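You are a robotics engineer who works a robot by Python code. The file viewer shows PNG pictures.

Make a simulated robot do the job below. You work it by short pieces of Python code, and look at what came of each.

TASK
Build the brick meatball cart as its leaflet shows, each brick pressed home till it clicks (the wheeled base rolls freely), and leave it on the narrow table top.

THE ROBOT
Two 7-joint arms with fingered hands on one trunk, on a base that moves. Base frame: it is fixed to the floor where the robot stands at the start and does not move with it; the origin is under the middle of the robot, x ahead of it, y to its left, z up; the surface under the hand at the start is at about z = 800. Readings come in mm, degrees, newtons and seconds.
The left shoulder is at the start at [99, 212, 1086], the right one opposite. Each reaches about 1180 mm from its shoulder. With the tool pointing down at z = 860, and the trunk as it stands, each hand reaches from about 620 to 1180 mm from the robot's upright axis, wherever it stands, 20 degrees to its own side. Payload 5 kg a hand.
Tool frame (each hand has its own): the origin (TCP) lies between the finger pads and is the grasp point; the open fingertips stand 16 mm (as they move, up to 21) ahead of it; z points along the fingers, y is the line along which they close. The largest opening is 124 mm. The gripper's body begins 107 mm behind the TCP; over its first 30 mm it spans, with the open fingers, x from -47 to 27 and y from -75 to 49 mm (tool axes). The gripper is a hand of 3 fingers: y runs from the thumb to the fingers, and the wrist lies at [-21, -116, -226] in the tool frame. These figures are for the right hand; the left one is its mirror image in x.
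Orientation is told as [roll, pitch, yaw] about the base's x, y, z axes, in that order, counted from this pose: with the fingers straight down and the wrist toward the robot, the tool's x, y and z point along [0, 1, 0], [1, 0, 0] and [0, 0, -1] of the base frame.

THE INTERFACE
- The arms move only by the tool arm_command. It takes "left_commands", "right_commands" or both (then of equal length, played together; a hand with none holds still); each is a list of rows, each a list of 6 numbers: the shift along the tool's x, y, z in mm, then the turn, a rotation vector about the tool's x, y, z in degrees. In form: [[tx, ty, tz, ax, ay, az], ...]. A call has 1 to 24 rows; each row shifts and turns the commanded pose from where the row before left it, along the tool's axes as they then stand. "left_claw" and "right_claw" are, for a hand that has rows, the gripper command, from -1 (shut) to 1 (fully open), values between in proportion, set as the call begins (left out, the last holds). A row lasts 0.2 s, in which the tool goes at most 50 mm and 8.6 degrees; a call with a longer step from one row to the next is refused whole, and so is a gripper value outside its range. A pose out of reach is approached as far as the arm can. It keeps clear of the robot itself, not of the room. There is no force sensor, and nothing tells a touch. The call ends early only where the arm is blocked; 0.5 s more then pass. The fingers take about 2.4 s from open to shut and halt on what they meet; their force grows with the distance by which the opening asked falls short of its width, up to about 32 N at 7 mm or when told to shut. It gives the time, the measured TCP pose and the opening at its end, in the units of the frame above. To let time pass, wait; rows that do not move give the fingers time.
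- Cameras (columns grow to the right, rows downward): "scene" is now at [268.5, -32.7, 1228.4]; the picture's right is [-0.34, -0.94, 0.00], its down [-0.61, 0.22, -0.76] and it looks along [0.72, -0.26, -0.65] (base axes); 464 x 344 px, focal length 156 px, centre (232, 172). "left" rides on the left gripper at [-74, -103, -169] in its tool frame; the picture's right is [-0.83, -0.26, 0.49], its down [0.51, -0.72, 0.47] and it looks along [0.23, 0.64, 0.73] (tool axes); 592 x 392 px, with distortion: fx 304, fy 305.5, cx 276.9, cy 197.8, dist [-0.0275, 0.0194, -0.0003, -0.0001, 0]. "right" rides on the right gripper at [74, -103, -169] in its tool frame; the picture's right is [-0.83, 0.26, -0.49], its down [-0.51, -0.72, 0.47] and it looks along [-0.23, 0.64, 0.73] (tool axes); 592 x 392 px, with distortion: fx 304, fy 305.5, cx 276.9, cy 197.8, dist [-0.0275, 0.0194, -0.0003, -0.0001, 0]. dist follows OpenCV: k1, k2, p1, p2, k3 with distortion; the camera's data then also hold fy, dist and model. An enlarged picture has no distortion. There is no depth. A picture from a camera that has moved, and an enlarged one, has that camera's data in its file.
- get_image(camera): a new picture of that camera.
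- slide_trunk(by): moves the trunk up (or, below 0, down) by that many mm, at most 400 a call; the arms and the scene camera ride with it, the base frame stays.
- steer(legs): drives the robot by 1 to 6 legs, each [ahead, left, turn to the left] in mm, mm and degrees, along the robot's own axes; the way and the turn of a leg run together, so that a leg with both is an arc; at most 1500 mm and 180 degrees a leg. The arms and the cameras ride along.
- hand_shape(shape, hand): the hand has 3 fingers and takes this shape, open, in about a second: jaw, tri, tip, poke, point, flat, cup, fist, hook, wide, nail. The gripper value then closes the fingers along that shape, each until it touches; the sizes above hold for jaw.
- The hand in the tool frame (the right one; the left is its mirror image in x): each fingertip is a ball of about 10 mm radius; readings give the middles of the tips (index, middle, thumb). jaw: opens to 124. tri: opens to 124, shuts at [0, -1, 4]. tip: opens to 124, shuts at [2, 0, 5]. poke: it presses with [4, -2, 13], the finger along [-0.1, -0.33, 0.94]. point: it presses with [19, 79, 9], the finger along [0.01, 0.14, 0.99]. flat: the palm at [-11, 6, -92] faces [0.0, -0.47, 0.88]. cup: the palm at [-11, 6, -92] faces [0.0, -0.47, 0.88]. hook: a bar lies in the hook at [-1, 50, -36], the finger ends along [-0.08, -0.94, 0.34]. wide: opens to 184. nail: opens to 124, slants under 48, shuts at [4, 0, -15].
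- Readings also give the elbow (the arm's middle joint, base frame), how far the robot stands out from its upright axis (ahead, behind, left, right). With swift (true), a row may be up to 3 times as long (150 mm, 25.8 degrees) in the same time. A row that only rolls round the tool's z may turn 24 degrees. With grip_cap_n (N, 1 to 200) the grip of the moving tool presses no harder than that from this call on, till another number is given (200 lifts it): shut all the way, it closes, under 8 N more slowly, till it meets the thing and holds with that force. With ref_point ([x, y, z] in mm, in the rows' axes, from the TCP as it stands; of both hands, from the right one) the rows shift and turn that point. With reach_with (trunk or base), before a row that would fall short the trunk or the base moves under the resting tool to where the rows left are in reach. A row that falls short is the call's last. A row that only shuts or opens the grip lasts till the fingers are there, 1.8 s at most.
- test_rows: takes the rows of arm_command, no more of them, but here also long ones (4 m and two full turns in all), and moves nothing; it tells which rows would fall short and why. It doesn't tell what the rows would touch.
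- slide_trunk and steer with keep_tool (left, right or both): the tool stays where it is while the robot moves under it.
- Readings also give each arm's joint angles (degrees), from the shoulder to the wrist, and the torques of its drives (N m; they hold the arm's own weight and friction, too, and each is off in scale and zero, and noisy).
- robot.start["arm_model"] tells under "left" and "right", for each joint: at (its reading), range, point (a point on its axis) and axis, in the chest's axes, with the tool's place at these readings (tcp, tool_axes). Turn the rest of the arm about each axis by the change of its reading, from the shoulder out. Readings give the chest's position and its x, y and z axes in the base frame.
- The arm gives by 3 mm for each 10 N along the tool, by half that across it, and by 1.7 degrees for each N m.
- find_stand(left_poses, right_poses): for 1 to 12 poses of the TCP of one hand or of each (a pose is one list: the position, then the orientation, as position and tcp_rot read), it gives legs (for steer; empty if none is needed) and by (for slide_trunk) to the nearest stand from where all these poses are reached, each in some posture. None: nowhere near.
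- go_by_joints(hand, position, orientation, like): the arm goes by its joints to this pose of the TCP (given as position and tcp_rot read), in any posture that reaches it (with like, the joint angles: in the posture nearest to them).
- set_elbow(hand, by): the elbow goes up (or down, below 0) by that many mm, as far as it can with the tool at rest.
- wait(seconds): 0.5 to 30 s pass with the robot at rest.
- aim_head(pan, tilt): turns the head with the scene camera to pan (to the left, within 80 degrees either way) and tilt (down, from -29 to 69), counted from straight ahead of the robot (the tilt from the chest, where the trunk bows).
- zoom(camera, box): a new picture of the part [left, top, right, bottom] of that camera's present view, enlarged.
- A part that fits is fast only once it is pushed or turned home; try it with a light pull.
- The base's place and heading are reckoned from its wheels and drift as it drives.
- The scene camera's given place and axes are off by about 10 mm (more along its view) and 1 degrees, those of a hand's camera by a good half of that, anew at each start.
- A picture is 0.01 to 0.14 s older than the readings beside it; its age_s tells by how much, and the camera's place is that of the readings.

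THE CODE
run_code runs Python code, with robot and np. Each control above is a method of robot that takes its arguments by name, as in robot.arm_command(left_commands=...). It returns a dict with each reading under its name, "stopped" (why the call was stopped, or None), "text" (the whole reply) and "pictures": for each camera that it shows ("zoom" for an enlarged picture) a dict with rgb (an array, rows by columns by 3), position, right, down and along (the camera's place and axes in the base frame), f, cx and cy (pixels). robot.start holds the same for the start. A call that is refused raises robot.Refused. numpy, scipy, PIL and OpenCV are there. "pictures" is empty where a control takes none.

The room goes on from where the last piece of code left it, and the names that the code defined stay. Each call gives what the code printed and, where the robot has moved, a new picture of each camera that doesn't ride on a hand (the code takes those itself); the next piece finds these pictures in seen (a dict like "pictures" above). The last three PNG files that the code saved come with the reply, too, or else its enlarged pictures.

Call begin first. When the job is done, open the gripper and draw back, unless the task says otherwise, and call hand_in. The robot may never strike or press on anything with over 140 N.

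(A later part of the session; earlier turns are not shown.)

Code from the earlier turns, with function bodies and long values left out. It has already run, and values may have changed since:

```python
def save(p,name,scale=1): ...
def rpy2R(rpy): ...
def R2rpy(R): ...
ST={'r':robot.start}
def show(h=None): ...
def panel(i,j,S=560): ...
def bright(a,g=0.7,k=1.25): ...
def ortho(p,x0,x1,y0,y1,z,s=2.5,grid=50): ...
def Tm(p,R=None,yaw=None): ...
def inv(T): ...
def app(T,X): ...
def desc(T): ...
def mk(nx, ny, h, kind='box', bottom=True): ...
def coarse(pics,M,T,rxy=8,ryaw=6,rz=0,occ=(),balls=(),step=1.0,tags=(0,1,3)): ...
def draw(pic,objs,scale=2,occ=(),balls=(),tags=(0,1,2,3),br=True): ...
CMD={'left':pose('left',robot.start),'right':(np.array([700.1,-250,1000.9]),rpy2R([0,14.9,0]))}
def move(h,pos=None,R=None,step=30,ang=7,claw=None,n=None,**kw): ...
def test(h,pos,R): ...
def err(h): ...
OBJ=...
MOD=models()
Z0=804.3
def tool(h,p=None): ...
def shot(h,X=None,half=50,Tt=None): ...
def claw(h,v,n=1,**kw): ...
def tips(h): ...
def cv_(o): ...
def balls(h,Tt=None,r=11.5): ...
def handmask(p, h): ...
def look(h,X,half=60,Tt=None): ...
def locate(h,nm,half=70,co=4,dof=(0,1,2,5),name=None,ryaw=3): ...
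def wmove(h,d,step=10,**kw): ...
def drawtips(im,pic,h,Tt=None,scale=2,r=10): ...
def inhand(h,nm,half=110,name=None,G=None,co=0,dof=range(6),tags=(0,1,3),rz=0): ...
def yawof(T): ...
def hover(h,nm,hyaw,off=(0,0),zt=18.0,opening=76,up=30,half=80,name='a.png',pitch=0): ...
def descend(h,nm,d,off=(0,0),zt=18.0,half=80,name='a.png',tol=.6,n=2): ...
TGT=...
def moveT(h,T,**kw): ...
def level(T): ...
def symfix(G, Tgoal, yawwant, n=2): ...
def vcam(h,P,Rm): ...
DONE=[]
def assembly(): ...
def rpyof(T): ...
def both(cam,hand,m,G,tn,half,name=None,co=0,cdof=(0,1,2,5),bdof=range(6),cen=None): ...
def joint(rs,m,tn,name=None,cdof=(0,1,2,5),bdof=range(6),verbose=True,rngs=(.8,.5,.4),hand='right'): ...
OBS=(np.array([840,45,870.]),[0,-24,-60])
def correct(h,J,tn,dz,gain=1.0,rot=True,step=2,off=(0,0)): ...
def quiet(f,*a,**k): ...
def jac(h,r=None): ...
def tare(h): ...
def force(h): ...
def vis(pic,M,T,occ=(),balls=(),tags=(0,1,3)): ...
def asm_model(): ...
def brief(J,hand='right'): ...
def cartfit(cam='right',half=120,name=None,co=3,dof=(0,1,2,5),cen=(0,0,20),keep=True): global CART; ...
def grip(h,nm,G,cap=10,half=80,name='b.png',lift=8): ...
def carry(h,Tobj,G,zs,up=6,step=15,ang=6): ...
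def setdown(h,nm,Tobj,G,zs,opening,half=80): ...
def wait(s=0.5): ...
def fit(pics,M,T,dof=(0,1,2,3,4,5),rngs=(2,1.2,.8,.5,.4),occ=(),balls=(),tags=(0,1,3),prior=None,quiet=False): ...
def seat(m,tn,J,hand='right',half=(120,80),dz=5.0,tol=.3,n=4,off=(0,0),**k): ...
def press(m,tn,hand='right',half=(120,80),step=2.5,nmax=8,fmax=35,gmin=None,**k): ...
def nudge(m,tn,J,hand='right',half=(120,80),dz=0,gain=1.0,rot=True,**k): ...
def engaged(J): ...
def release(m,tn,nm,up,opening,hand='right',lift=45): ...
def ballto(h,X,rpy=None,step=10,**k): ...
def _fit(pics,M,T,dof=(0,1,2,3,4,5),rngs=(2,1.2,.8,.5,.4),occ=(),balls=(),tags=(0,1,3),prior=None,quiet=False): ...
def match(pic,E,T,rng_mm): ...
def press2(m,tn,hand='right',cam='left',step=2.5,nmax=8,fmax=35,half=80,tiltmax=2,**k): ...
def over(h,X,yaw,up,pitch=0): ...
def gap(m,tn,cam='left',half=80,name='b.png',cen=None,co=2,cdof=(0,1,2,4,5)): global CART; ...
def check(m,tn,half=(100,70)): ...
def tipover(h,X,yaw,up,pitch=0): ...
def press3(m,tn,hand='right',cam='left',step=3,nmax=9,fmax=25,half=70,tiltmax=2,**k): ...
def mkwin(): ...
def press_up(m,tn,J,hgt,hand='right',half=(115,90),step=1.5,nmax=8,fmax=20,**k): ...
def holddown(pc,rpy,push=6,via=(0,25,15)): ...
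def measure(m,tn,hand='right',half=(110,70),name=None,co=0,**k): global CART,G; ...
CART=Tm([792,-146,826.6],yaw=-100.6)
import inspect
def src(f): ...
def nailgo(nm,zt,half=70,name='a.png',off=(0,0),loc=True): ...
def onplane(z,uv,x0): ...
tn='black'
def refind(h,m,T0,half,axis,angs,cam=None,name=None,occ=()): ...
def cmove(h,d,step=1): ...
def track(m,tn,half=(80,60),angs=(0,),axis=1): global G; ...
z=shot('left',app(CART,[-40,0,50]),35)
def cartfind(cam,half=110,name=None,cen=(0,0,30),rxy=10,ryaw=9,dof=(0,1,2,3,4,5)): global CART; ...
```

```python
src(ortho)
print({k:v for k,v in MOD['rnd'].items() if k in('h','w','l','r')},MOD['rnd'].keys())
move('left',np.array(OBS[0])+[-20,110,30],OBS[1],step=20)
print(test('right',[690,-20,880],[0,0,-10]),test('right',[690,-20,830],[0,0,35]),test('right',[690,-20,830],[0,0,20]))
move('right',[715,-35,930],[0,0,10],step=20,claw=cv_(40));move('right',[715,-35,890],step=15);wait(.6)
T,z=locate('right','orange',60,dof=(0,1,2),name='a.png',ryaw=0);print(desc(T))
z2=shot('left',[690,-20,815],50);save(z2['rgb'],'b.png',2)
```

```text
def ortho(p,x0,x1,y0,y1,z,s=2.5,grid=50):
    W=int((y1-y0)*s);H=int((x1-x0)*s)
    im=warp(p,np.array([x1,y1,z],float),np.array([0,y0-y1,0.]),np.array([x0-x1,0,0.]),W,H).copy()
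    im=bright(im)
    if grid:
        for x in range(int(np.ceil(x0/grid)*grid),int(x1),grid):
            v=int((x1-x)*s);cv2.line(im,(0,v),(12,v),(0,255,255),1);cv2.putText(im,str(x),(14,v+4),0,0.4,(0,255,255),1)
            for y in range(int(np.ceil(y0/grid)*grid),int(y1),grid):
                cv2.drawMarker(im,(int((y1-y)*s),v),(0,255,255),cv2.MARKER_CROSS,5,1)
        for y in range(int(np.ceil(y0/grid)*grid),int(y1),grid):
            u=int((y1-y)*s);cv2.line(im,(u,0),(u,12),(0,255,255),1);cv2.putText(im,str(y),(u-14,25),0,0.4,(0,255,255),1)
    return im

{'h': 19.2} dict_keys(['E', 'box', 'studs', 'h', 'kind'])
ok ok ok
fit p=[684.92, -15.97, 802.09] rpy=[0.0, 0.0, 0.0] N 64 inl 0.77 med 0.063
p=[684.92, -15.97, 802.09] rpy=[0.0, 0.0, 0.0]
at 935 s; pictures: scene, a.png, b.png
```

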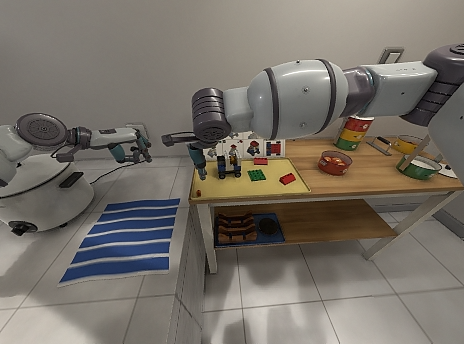

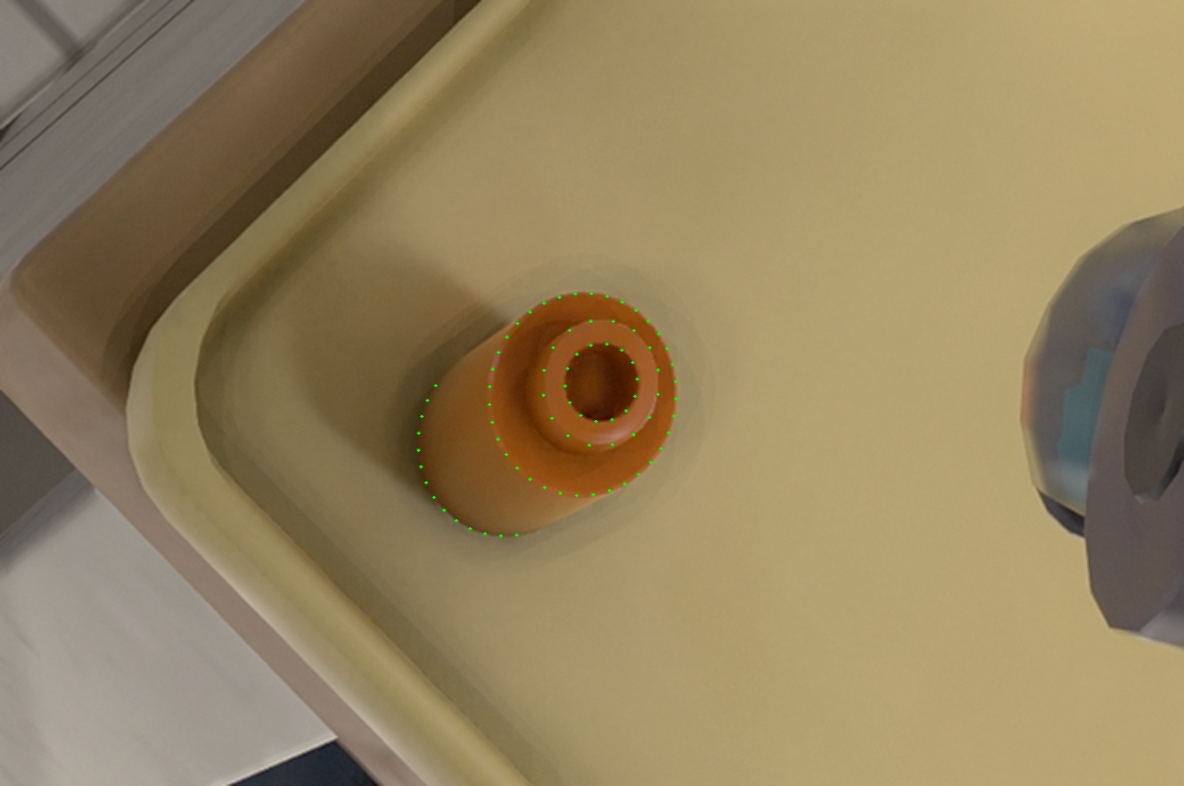

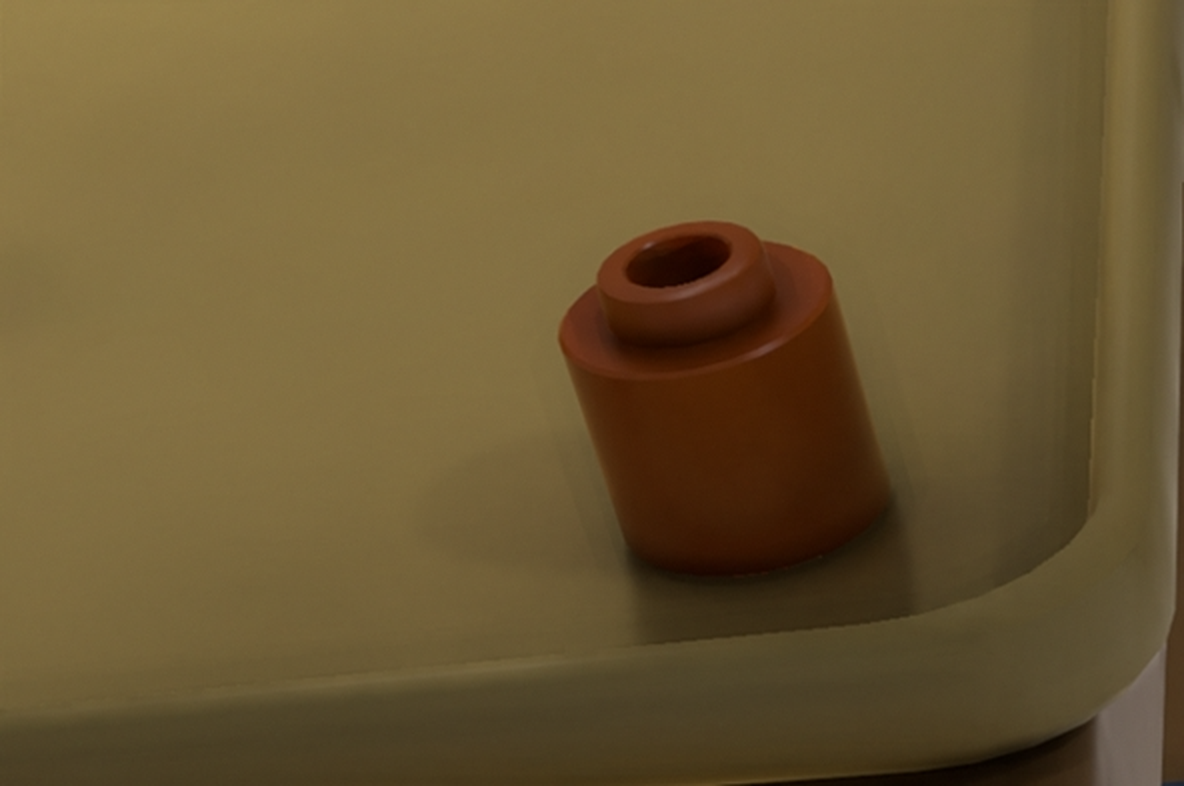

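```python
M=MOD['rnd'];T0=Tm([686,-17,Z0]);T,inf=fit(z,M,T0,dof=(0,1));print(desc(T));OBJ['orange']=('rnd',T)
T2,inf=fit(z2,M,T0,dof=(0,1));print(desc(T2))
def onzp(p,uv,zz):
    d=p['along']+p['right']*(uv[0]-p['cx'])/p['f']+p['down']*(uv[1]-p['cy'])/p['f'];return p['position']+d*(zz-p['position'][2])/d[2]
for zz in (814,816):
    A_=np.array([onzp(z,np.array(uv)/2,zz) for uv in ((520,5),(250,272),(196,385),(225,480),(525,785))])
    print(zz,(A_[:,:2]-T[:2,3]).round(1).tolist())
    B_=np.array([onzp(z2,np.array(uv)/2,zz) for uv in ((10,712),(850,625),(1040,565),(1090,490),(1108,20))])
    print(zz,(B_[:,:2]-T2[:2,3]).round(1).tolist())
```

```text
fit p=[687.56, -17.12, 804.3] rpy=[0.0, 0.0, 0.0] N 64 inl 0.23 med 0.082
p=[687.56, -17.12, 804.3] rpy=[0.0, 0.0, 0.0]
fit p=[684.72, -16.1, 804.3] rpy=[0.0, 0.0, 0.0] N 58 inl 0.33 med 0.146
p=[684.72, -16.1, 804.3] rpy=[0.0, 0.0, 0.0]
814 [[23.1, 22.8], [-7.6, 27.9], [-16.7, 26.1], [-21.0, 20.0], [-26.4, -12.5]]
814 [[44.0, 18.9], [-5.7, 26.5], [-15.7, 23.9], [-19.1, 17.3], [-28.1, -36.7]]
816 [[22.3, 23.0], [-8.3, 28.0], [-17.3, 26.2], [-21.5, 20.2], [-26.9, -12.0]]
816 [[43.4, 21.4], [-5.8, 28.9], [-15.7, 26.4], [-19.1, 19.8], [-27.9, -33.7]]
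at 935 s; pictures: none, as the robot has not moved
```

```python
OBJ['orange']=('rnd',Tm([685.5,-16.4,Z0]))
claw('right',cv_(14));wait(.6);t14=tips('right');print(t14.tolist())
claw('right',cv_(23));wait(.6);print(ST['r']['right_opening'],tips('right').tolist())
cg=(t14[0]+t14[2])/2
Rm=rpy2R([0,0,36]);P=np.array([685.5,-16.4,Z0+40])-Rm@cg
print(test('right',P,Rm),test('right',P-[0,0,25],Rm))
move('right',P+[0,0,25],Rm,step=15);move('right',P-err('right')[:3],step=8);wait(.6)
T,z=locate('right','orange',60,dof=(0,1,2),name='a.png',ryaw=0);print(desc(T));OBJ['orange']=('rnd',T)
print(app(inv(T)@z['Tt'],np.r_[tips('right')[[0,2]],[cg]]))
z2=shot('left',[686,-17,825],55);save(z2['rgb'],'b.png',2)
```

```text
[[3.4, 16.6, 4.8], [-12.8, -3.9, -56.4], [-0.2, -19.1, 3.6]]
22.4 [[2.3, 21.2, 4.9], [-12.8, -3.9, -56.4], [0.2, -21.7, 4.0]]
ok ok
fit p=[683.97, -14.6, 801.4] rpy=[0.0, 0.0, 0.0] N 54 inl 0.80 med 0.040
p=[683.97, -14.6, 801.4] rpy=[0.0, 0.0, 0.0]
[[ 21.37  11.83  40.59]
 [-12.   -15.22  41.37]
 [  3.67  -2.01  41.23]]
at 941 s; pictures: scene, a.png, b.png
```

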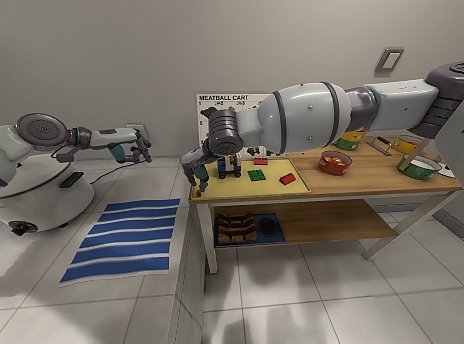

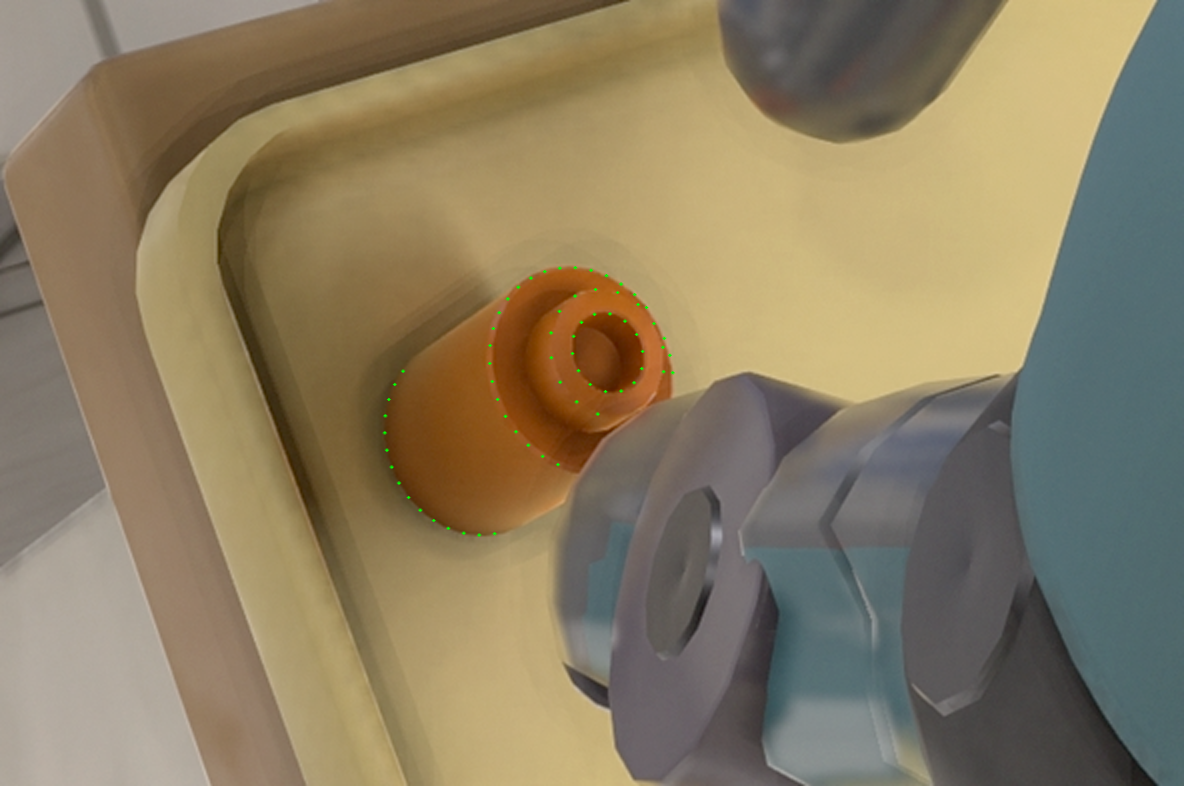

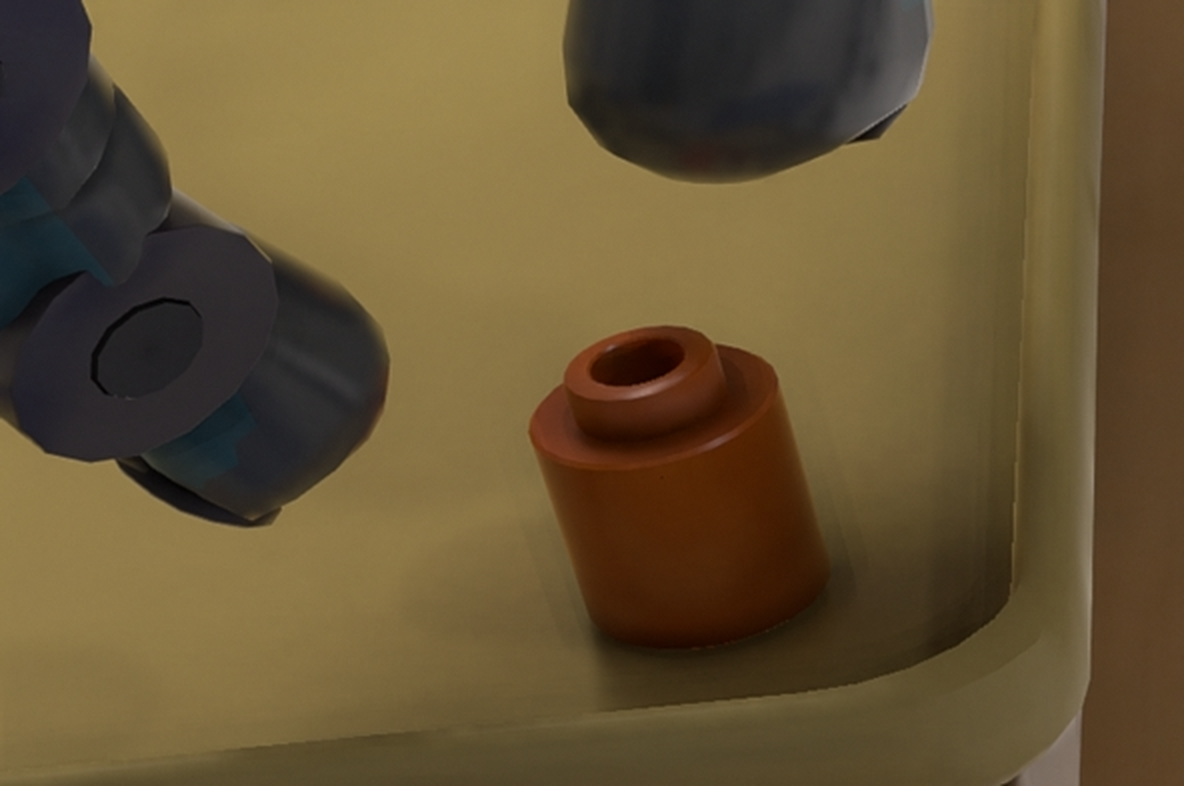

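```python
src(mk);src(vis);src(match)
M=MOD['rnd'];print(type(M['E']),len(M['E']),M['box'],M['studs'])
E=M['E']
print(E if isinstance(E,dict) and False else ([ (k,np.shape(v)) for k,v in E.items()] if isinstance(E,dict) else np.shape(E)))
```

```text
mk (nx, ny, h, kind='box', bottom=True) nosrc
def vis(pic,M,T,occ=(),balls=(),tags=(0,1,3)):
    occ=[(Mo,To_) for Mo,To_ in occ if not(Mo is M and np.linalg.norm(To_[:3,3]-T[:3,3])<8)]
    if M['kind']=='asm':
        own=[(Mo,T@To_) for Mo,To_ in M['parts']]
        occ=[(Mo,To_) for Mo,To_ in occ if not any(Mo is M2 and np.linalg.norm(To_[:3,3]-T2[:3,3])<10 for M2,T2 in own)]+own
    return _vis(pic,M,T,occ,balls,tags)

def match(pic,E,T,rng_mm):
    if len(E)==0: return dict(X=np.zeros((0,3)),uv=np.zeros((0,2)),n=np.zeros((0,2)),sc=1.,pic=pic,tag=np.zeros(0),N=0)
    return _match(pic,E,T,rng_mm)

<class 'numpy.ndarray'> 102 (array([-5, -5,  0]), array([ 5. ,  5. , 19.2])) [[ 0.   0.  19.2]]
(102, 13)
at 941 s; pictures: none, as the robot has not moved
```

```python
E=MOD['rnd']['E'];np.set_printoptions(linewidth=200)
print(E[[0,1,30,60,70,90,101]].round(2))
r=np.hypot(E[:,0],E[:,1]);print(sorted(set(zip(r.round(2),E[:,2].round(2),E[:,-1]))))
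def rndmod(R,hh=19.2):
    M=dict(MOD['rnd']);E=M['E'].copy();r=np.hypot(E[:,0],E[:,1]);k=r>6;E[k,:2]*=(R/r[k])[:,None];E[E[:,2]>10,2]+=hh-19.2;M['E']=E;return M
for R_ in (7.5,7.6,7.7,7.8,7.9):
    Mx=rndmod(R_);out=[]
    for p in (z,z2):
        T,inf=fit(p,Mx,Tm([685,-16,803.5]),dof=(0,1,2),quiet=True,balls=balls('right'));out.append((T[:3,3].round(1).tolist(),round(inf['inl'],2),inf['N']))
    print(R_,out)
```

```text
[[ 7.7   0.   19.2  -0.    1.    0.    0.    0.    1.    0.    0.    1.    0.  ]
 [ 7.58  1.34 19.2  -0.17  0.98  0.    0.    0.    1.    0.    0.    1.    0.  ]
 [ 3.85 -6.67 19.2   0.87  0.5   0.    0.    0.    1.    0.    0.    1.    0.  ]
 [-3.85 -6.67  0.    0.87 -0.5   0.   -0.5  -0.87  0.   -0.5  -0.87  0.    3.  ]
 [ 7.24 -2.63  0.    0.34  0.94  0.    0.94 -0.34  0.    0.94 -0.34  0.    3.  ]
 [ 0.    4.75 23.3  -1.    0.    0.    0.    0.    1.    0.    0.    1.    2.  ]
 [ 4.39 -1.82 23.3   0.38  0.92  0.    0.    0.    1.    0.    0.    1.    2.  ]]
[(np.float64(2.95), np.float64(23.3), np.float64(1.0)), (np.float64(4.75), np.float64(23.3), np.float64(2.0)), (np.float64(7.7), np.float64(0.0), np.float64(3.0)), (np.float64(7.7), np.float64(19.2), np.float64(0.0))]
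7.5 [([685.0, -17.2, 803.1], 0.3, 43), ([684.6, -15.7, 804.3], 0.38, 58)]
7.6 [([685.3, -17.4, 803.3], 0.3, 43), ([683.1, -17.4, 803.4], 0.86, 58)]
7.7 [([684.5, -17.3, 803.0], 0.4, 45), ([683.0, -15.7, 804.2], 0.54, 59)]
7.8 [([684.7, -17.4, 802.7], 0.34, 47), ([683.0, -16.9, 803.3], 0.56, 59)]
7.9 [([685.0, -17.1, 802.2], 0.25, 48), ([683.1, -17.9, 802.7], 0.56, 59)]
at 941 s; pictures: none, as the robot has not moved
```

```python
def tri2(ps,uvs):
    A=np.zeros((3,3));b=np.zeros(3)
    for p,uv in zip(ps,uvs):
        d=p['along']+p['right']*(uv[0]-p['cx'])/p['f']+p['down']*(uv[1]-p['cy'])/p['f'];d/=np.linalg.norm(d);Q=np.eye(3)-np.outer(d,d);A+=Q;b+=Q@p['position']
    return np.linalg.solve(A,b)
print(tri2((z,z2),(np.array([607,352])/2,np.array([637,362])/2)),Z0+23.3)
for R_ in (7.5,7.6,7.7,7.8):
    Mx=rndmod(R_);out=[]
    for p in (z,z2):
        T=coarse(p,Mx,Tm([684.5,-16,804]),rxy=3,ryaw=0,rz=0,balls=balls('right'),step=.5)
        T,inf=fit(p,Mx,T,dof=(0,1,2),quiet=True,balls=balls('right'),rngs=(.8,.5,.4));out.append((T[:3,3].round(1).tolist(),round(inf['inl'],2),inf['N']))
    print(R_,out)
```

```text
[682.48 -14.74 828.07] 827.5999999999999
7.5 [([682.5, -14.6, 803.9], 0.98, 50), ([683.0, -16.4, 804.1], 0.88, 58)]
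7.6 [([683.3, -14.6, 802.6], 0.92, 52), ([682.9, -12.3, 806.6], 0.74, 58)]
7.7 [([684.0, -14.6, 801.4], 0.8, 54), ([683.0, -15.2, 804.5], 0.58, 59)]
7.8 [([684.7, -14.6, 800.2], 0.8, 55), ([683.1, -17.3, 803.0], 0.56, 59)]
at 941 s; pictures: none, as the robot has not moved
```

```python
MOD['rnd']=rndmod(7.5);OBJ['orange']=('rnd',Tm([682.7,-15,Z0]))
def locr(h='right',half=60,name='a.png',rxy=3):
    m,T=OBJ['orange'];M=MOD[m];z=look(h,app(T,[0,0,14]),half);b=balls('left')+balls('right')
    T=coarse(z,M,T,rxy=rxy,ryaw=0,rz=0,balls=b,step=.5);T,inf=fit(z,M,T,dof=(0,1,2),balls=b,rngs=(.8,.5,.4))
    if name: save(draw(z,[(M,T)],balls=b),name)
    if inf['inl']>.6: OBJ['orange']=(m,T)
    return T,z
T,z=locr();d=app(T,[0,0,27])-app(z['Tt'],cg);print(d)
wmove('right',d,step=4);wait(.6)
T,z=locr();d=app(T,[0,0,27])-app(z['Tt'],cg);print(d)
z2=shot('left',[683,-15,822],55);save(z2['rgb'],'b.png',2)
```

```text
fit p=[682.54, -14.57, 803.76] rpy=[0.0, 0.0, 0.0] N 50 inl 0.98 med 0.062
[ -5.1    2.04 -11.87]
fit p=[682.14, -15.99, 804.62] rpy=[0.0, 0.0, 0.0] N 46 inl 0.91 med 0.048
[ 0.81  0.47 -0.59]
at 943 s; pictures: scene, a.png, b.png
```

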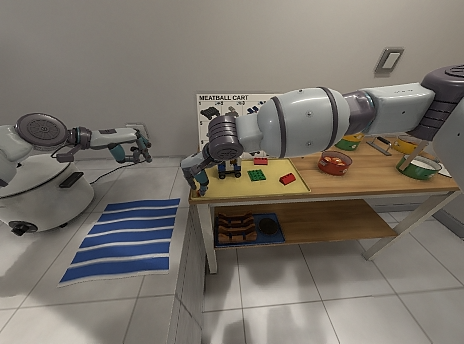

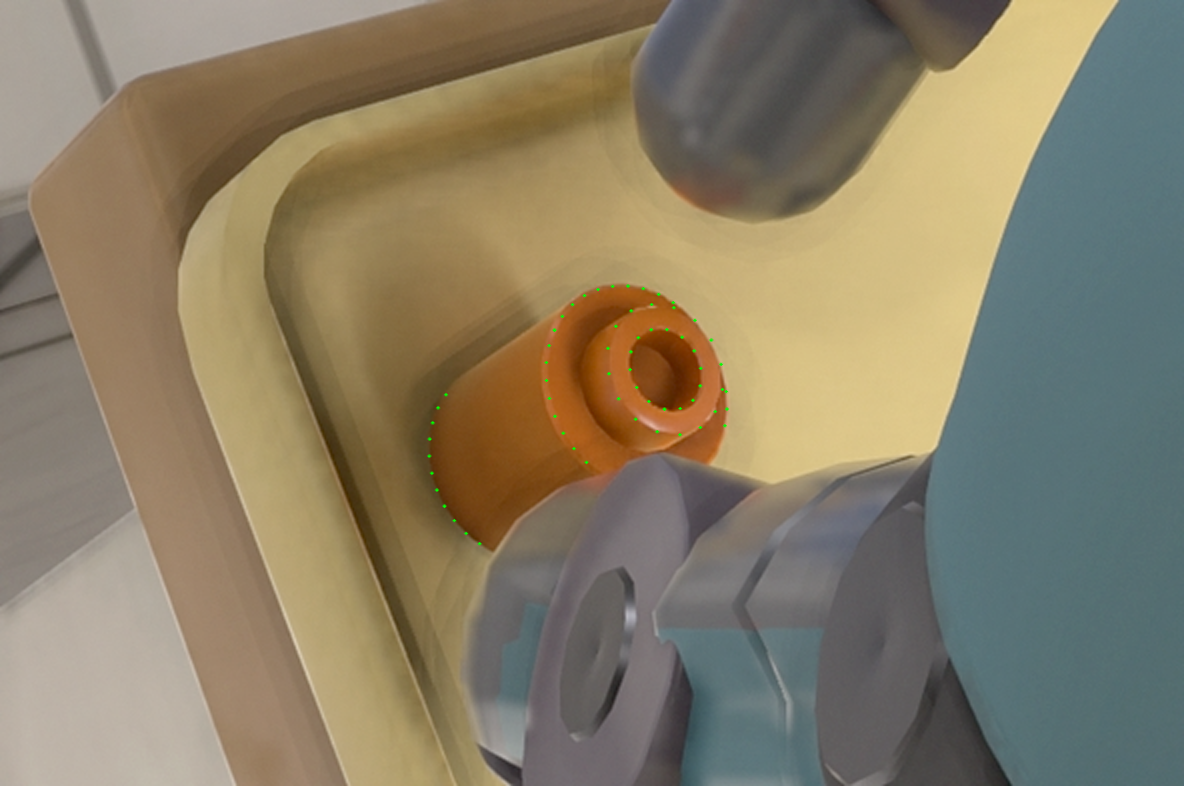

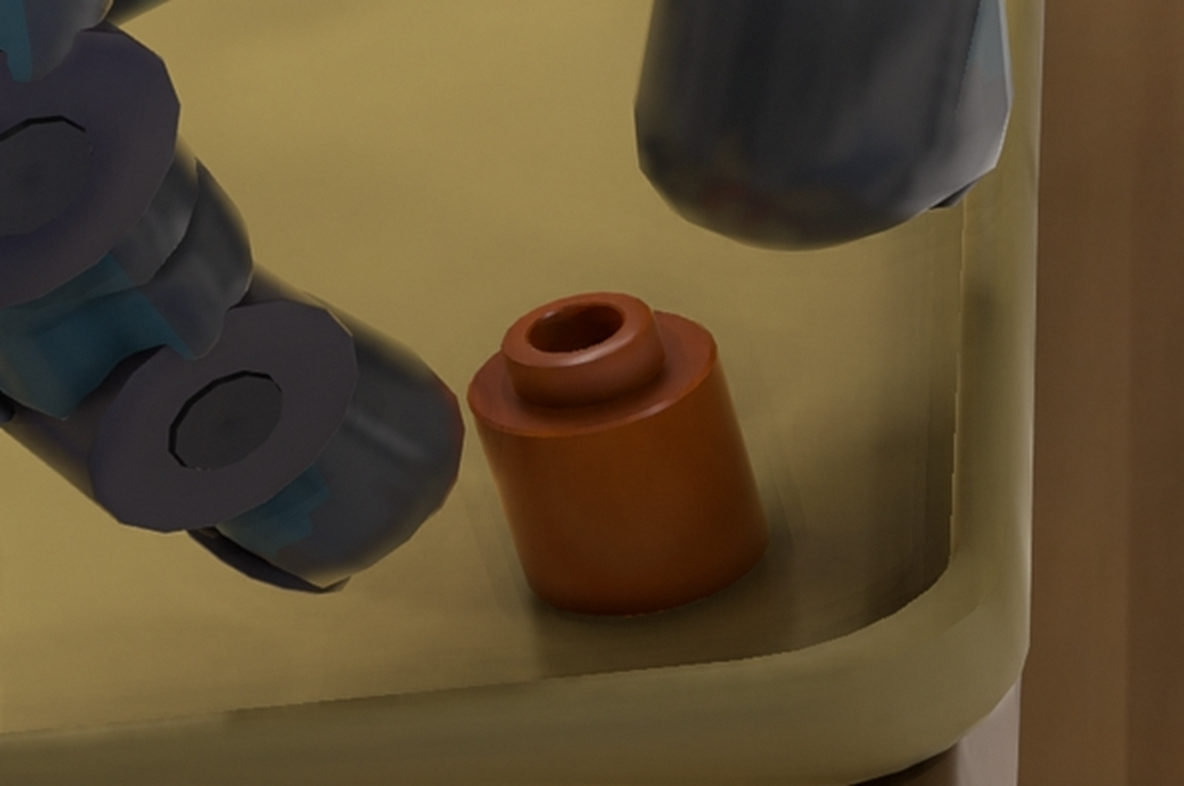

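```python
Rm=rpy2R([0,0,46]);p,R0=CMD['right'];P=p+R0@cg-Rm@cg
print(test('right',P-[0,0,10],Rm))
move('right',P,Rm,step=3,ang=4,claw=cv_(20));wait(.8)
for k in range(2):
    T,z=locr();d=app(T,[0,0,24])-app(z['Tt'],cg);print(d,ST['r']['right_opening'],tips('right')[[0,2]].tolist())
    wmove('right',d*.8,step=2);wait(.6)
tare('right')
for i in range(4):
    wmove('right',[0,0,-2],step=2);wait(.5);T,z=locr();r_=app(z['Tt'],cg)-T[:3,3];f=force('right');print(r_,f)
    if r_[2]<17.5 or f[2]>2.5: break
z2=shot('left',[683,-15,822],55);save(z2['rgb'],'b.png',2)
```

```text
ok
fit p=[682.74, -17.08, 805.03] rpy=[0.0, 0.0, 0.0] N 55 inl 0.85 med 0.051
[-0.56 -0.73 -3.58] 19.5 [[1.3, 20.7, 5.8], [0.0, -21.4, 3.0]]
fit p=[682.32, -16.0, 804.39] rpy=[0.0, 0.0, 0.0] N 58 inl 0.84 med 0.054
[-0.16  0.39 -1.18] 19.5 [[1.3, 20.7, 5.8], [0.0, -21.4, 3.0]]
fit p=[682.38, -15.73, 805.15] rpy=[0.0, 0.0, 0.0] N 60 inl 0.77 med 0.059
[-0.02 -0.35 21.73] [-0.68  0.17 -0.82]
fit p=[683.01, -16.08, 804.77] rpy=[0.0, 0.0, 0.0] N 60 inl 0.83 med 0.075
[ 0.12 -0.32 19.46] [ 0.46  0.52 -1.86]
fit p=[682.76, -15.88, 805.0] rpy=[0.0, 0.0, 0.0] N 60 inl 0.88 med 0.073
[ 0.31 -0.43 17.71] [-0.45  0.55  0.47]
fit p=[682.09, -16.61, 804.09] rpy=[0.0, 0.0, 0.0] N 58 inl 0.86 med 0.067
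[-0.67 -1.07 16.05] [ 0.23 -0.81  0.85]
at 951 s; pictures: scene, a.png, b.png
```

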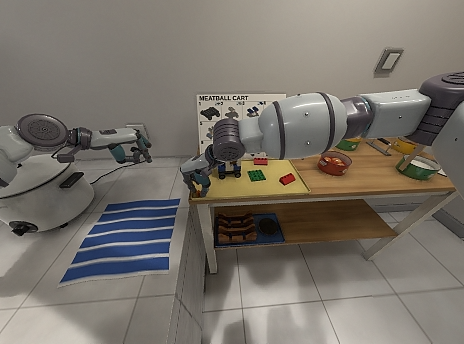

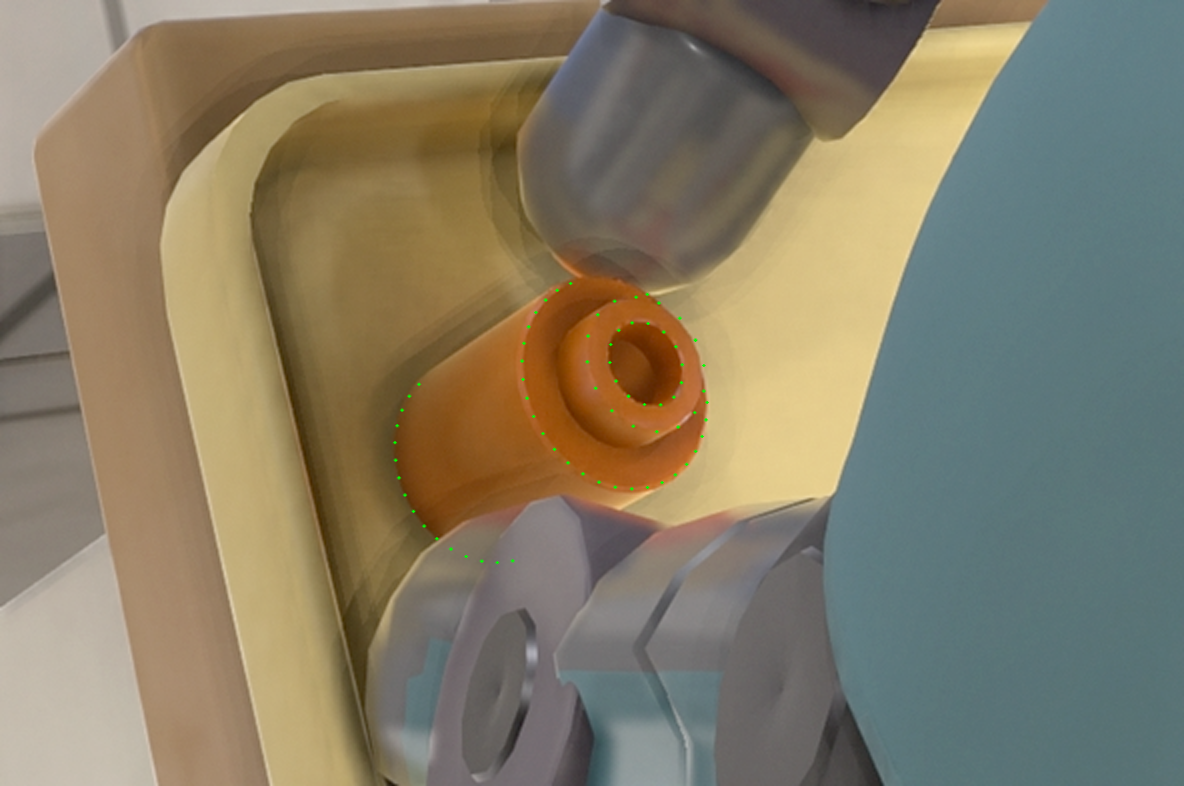

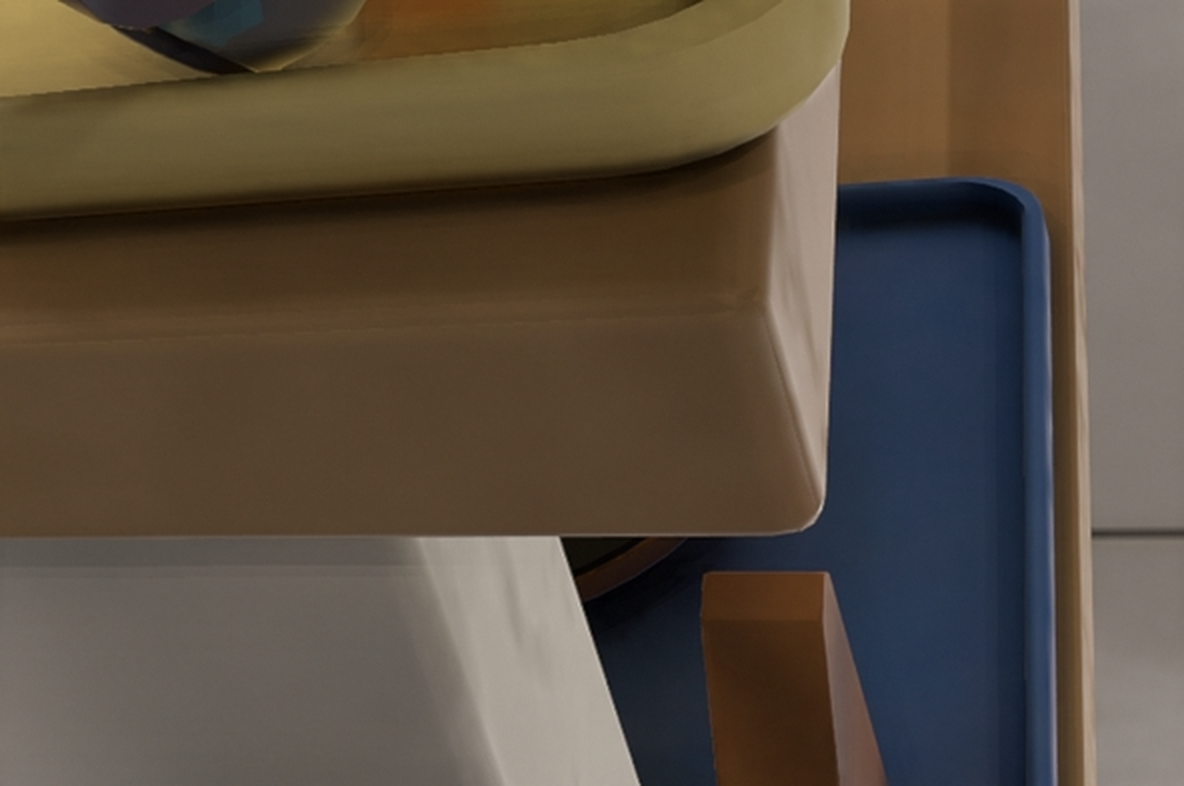

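```python
show();print(err('left'))
wmove('right',[.5,.7,0],step=1);wait(.5);T,z=locr(name=None);G=inv(z['Tt'])@T;print(app(z['Tt'],cg)-T[:3,3])
claw('right',-1,grip_cap_n=5);wait(.5);print(ST['r']['right_opening'],tips('right')[[0,2]].tolist())
G,T=inhand('right','orange',60,G=G,dof=(0,1,2,3,4))
wmove('right',[0,0,14],step=3);wait(.6)
G,T=inhand('right','orange',60,G=G,dof=(0,1,2,3,4),name='a.png')
z2=shot('left');save(z2['rgb'],'b.png',2)
```

```text
left [819.1, 152.8, 899.6] [-0.1, -24.0, -59.9] open 0.2 J [113.4, 57.4, -76.1, 99.0, 111.8, -38.0, -32.4] T [37.37, 2.7, 22.66, 2.6, 0.67, 1.31, 0.37] elb [381.1, 597.5, 1032.5]
right [683.0, -17.3, 824.5] [-0.1, -0.1, 45.9] open 21.4 J [-42.9, 136.2, 72.2, 119.1, 68.7, -46.2, 39.6] T [33.3, 1.46, 18.46, -0.81, -0.12, 1.06, 0.35] elb [459.2, -516.6, 1149.3]
[-0.9  -2.2  -0.4  -7.35 12.77 32.95]
fit p=[683.33, -13.2, 804.51] rpy=[0.0, 0.0, 0.0] N 60 inl 0.83 med 0.077
[-0.94 -2.14 16.55]
9.1 [[2.8, 13.6, 5.4], [0.0, -18.0, 3.7]]
fit p=[683.84, -14.33, 802.51] rpy=[0.47, 0.75, 0.04] N 34 inl 0.97 med 0.025
  G p=[1.62, 0.23, 21.46] rpy=[-179.37, -0.83, 153.86] open 9.1 tips in obj [[4.6, 12.7, 16.0], [9.7, -9.4, 88.3], [-6.8, -16.9, 17.9]]
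fit p=[683.32, -14.73, 816.71] rpy=[0.06, 0.82, 0.03] N 35 inl 0.94 med 0.026
  G p=[1.65, -0.07, 21.13] rpy=[-179.84, -0.91, 153.86] open 9.8 tips in obj [[4.7, 12.8, 15.8], [10.4, -8.6, 89.5], [-6.0, -17.0, 17.9]]
at 956 s; pictures: scene, a.png, b.png
```

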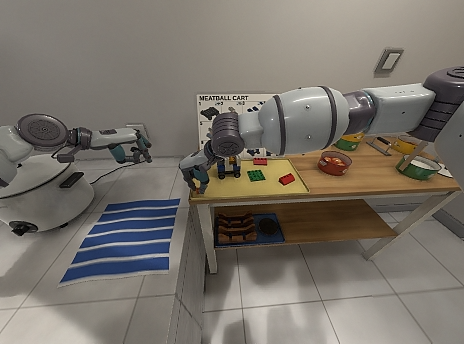

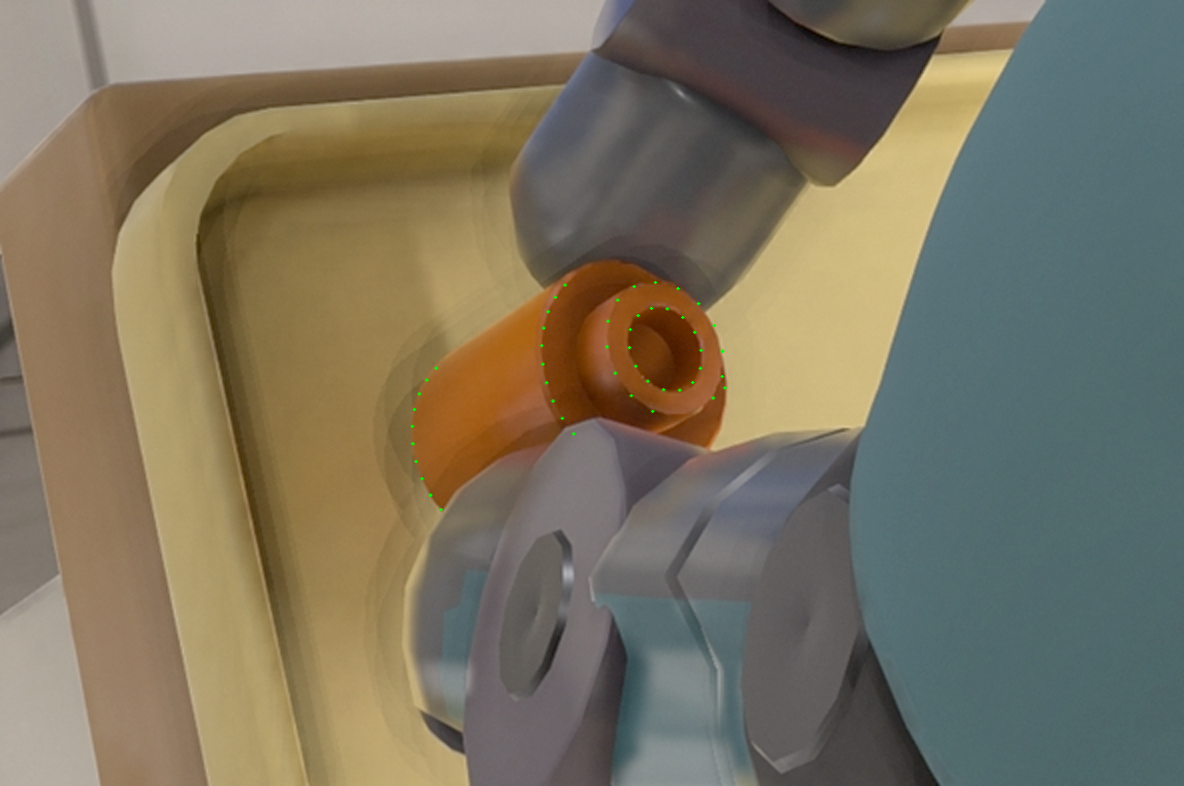

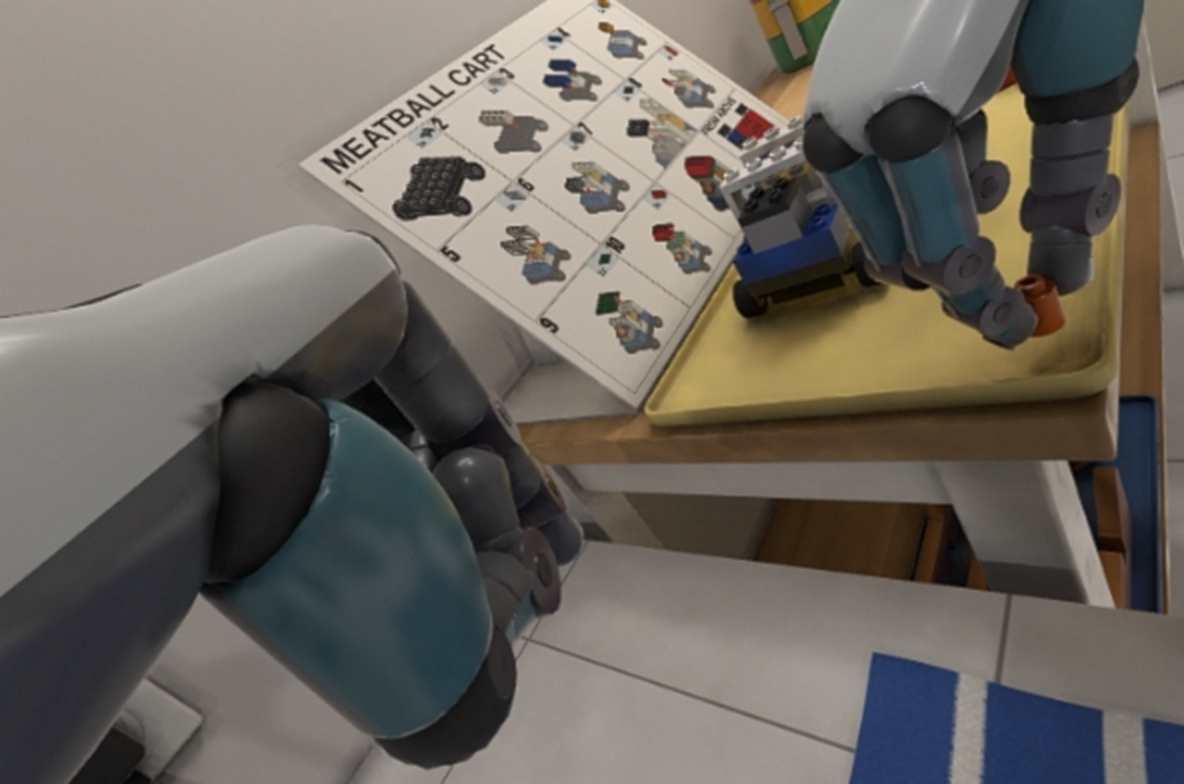

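```python
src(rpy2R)
R0=np.array([[0,1,0],[1,0,0],[0,0,-1.]])
print(err('left'),err('right'))
G=Tm([0,0,0],np.eye(3))@G
Tt=tool('right');T=Tt@G;T=Tm(T[:3,3],yaw=0);G=inv(Tt)@T
G,T=inhand('right','orange',60,G=G,dof=(0,1,2,3,4),name='a.png')
import dis
used=set()
for k,f in list(globals().items()):
    if inspect.isfunction(f) and f.__module__ in('__main__',None) or (inspect.isfunction(f) and f.__globals__ is globals()):
        def walk(c):
            for i in dis.get_instructions(c):
                if i.opname=='LOAD_GLOBAL': used.add(i.argval)
            for x in c.co_consts:
                if inspect.iscode(x): walk(x)
        walk(f.__code__)
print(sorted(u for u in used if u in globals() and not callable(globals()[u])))
```

```text
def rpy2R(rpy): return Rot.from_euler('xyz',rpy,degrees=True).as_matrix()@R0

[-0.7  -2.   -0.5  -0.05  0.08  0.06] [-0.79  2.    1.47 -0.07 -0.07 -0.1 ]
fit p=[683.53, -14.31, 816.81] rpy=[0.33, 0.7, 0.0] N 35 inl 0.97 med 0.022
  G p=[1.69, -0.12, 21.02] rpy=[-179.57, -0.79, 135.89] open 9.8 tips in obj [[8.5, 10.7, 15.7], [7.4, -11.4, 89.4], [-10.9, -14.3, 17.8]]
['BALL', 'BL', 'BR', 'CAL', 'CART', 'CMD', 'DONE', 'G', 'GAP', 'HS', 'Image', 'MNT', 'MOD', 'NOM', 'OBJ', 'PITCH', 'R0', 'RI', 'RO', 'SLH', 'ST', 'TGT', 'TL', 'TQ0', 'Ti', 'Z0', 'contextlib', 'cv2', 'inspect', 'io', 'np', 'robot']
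at 956 s; pictures: a.png
```

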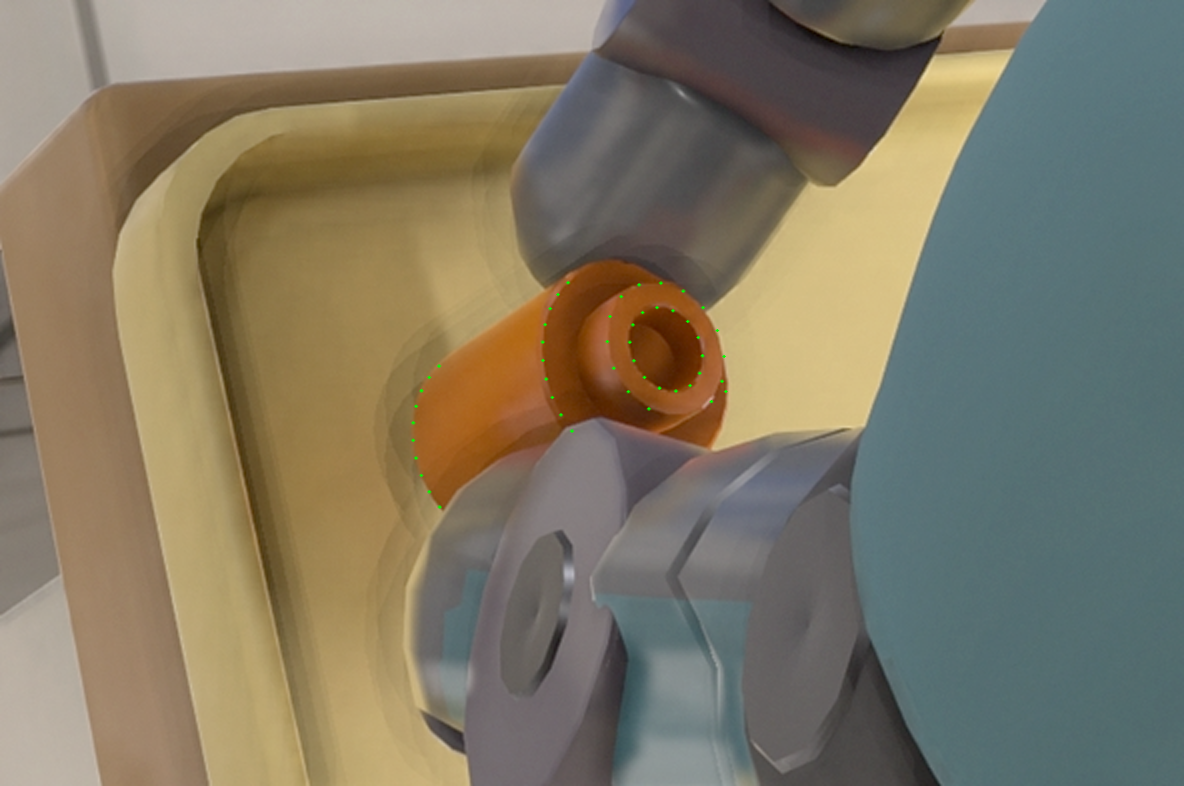

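```python
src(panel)
tn='orange';print(desc(TGT[tn]))
wmove('right',[0,0,935-CMD['right'][0][2]],step=10);wait(.3)
Tg=CART@TGT[tn]
# give the round brick the in-hand yaw that suits a hand yaw of -4
Gy=G@Tm([0,0,0],yaw=0);hy=R2rpy((Tg@inv(Gy))[:3,:3])[2];G=G@Tm([0,0,0],yaw=hy-(-4.3));Th=Tg@inv(G);print(R2rpy(Th[:3,:3]))
move('right',np.r_[Th[:2,3],935],Th[:3,:3],step=12,ang=5)
move('left',*OBS,step=20);wait(.4)
move('right',Th[:3,3]+[0,0,14]-err('right')[:3],step=6);wait(.6)
J=quiet(measure,'rnd',tn,'right',(90,70),'ab',co=3,bdof=(0,1,2,3,4));brief(J)
z=shot('left');save(z['rgb'],'c.png',2)
```

```text
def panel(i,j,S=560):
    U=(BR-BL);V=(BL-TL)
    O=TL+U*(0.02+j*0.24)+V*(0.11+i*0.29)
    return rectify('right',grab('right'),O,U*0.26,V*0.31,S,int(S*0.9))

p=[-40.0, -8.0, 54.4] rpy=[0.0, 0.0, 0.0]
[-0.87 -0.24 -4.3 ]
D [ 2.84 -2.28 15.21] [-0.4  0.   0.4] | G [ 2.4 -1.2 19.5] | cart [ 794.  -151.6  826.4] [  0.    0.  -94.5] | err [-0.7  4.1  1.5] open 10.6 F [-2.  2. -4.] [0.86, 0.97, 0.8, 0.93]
at 965 s; pictures: scene, a.png, b.png, c.png
```

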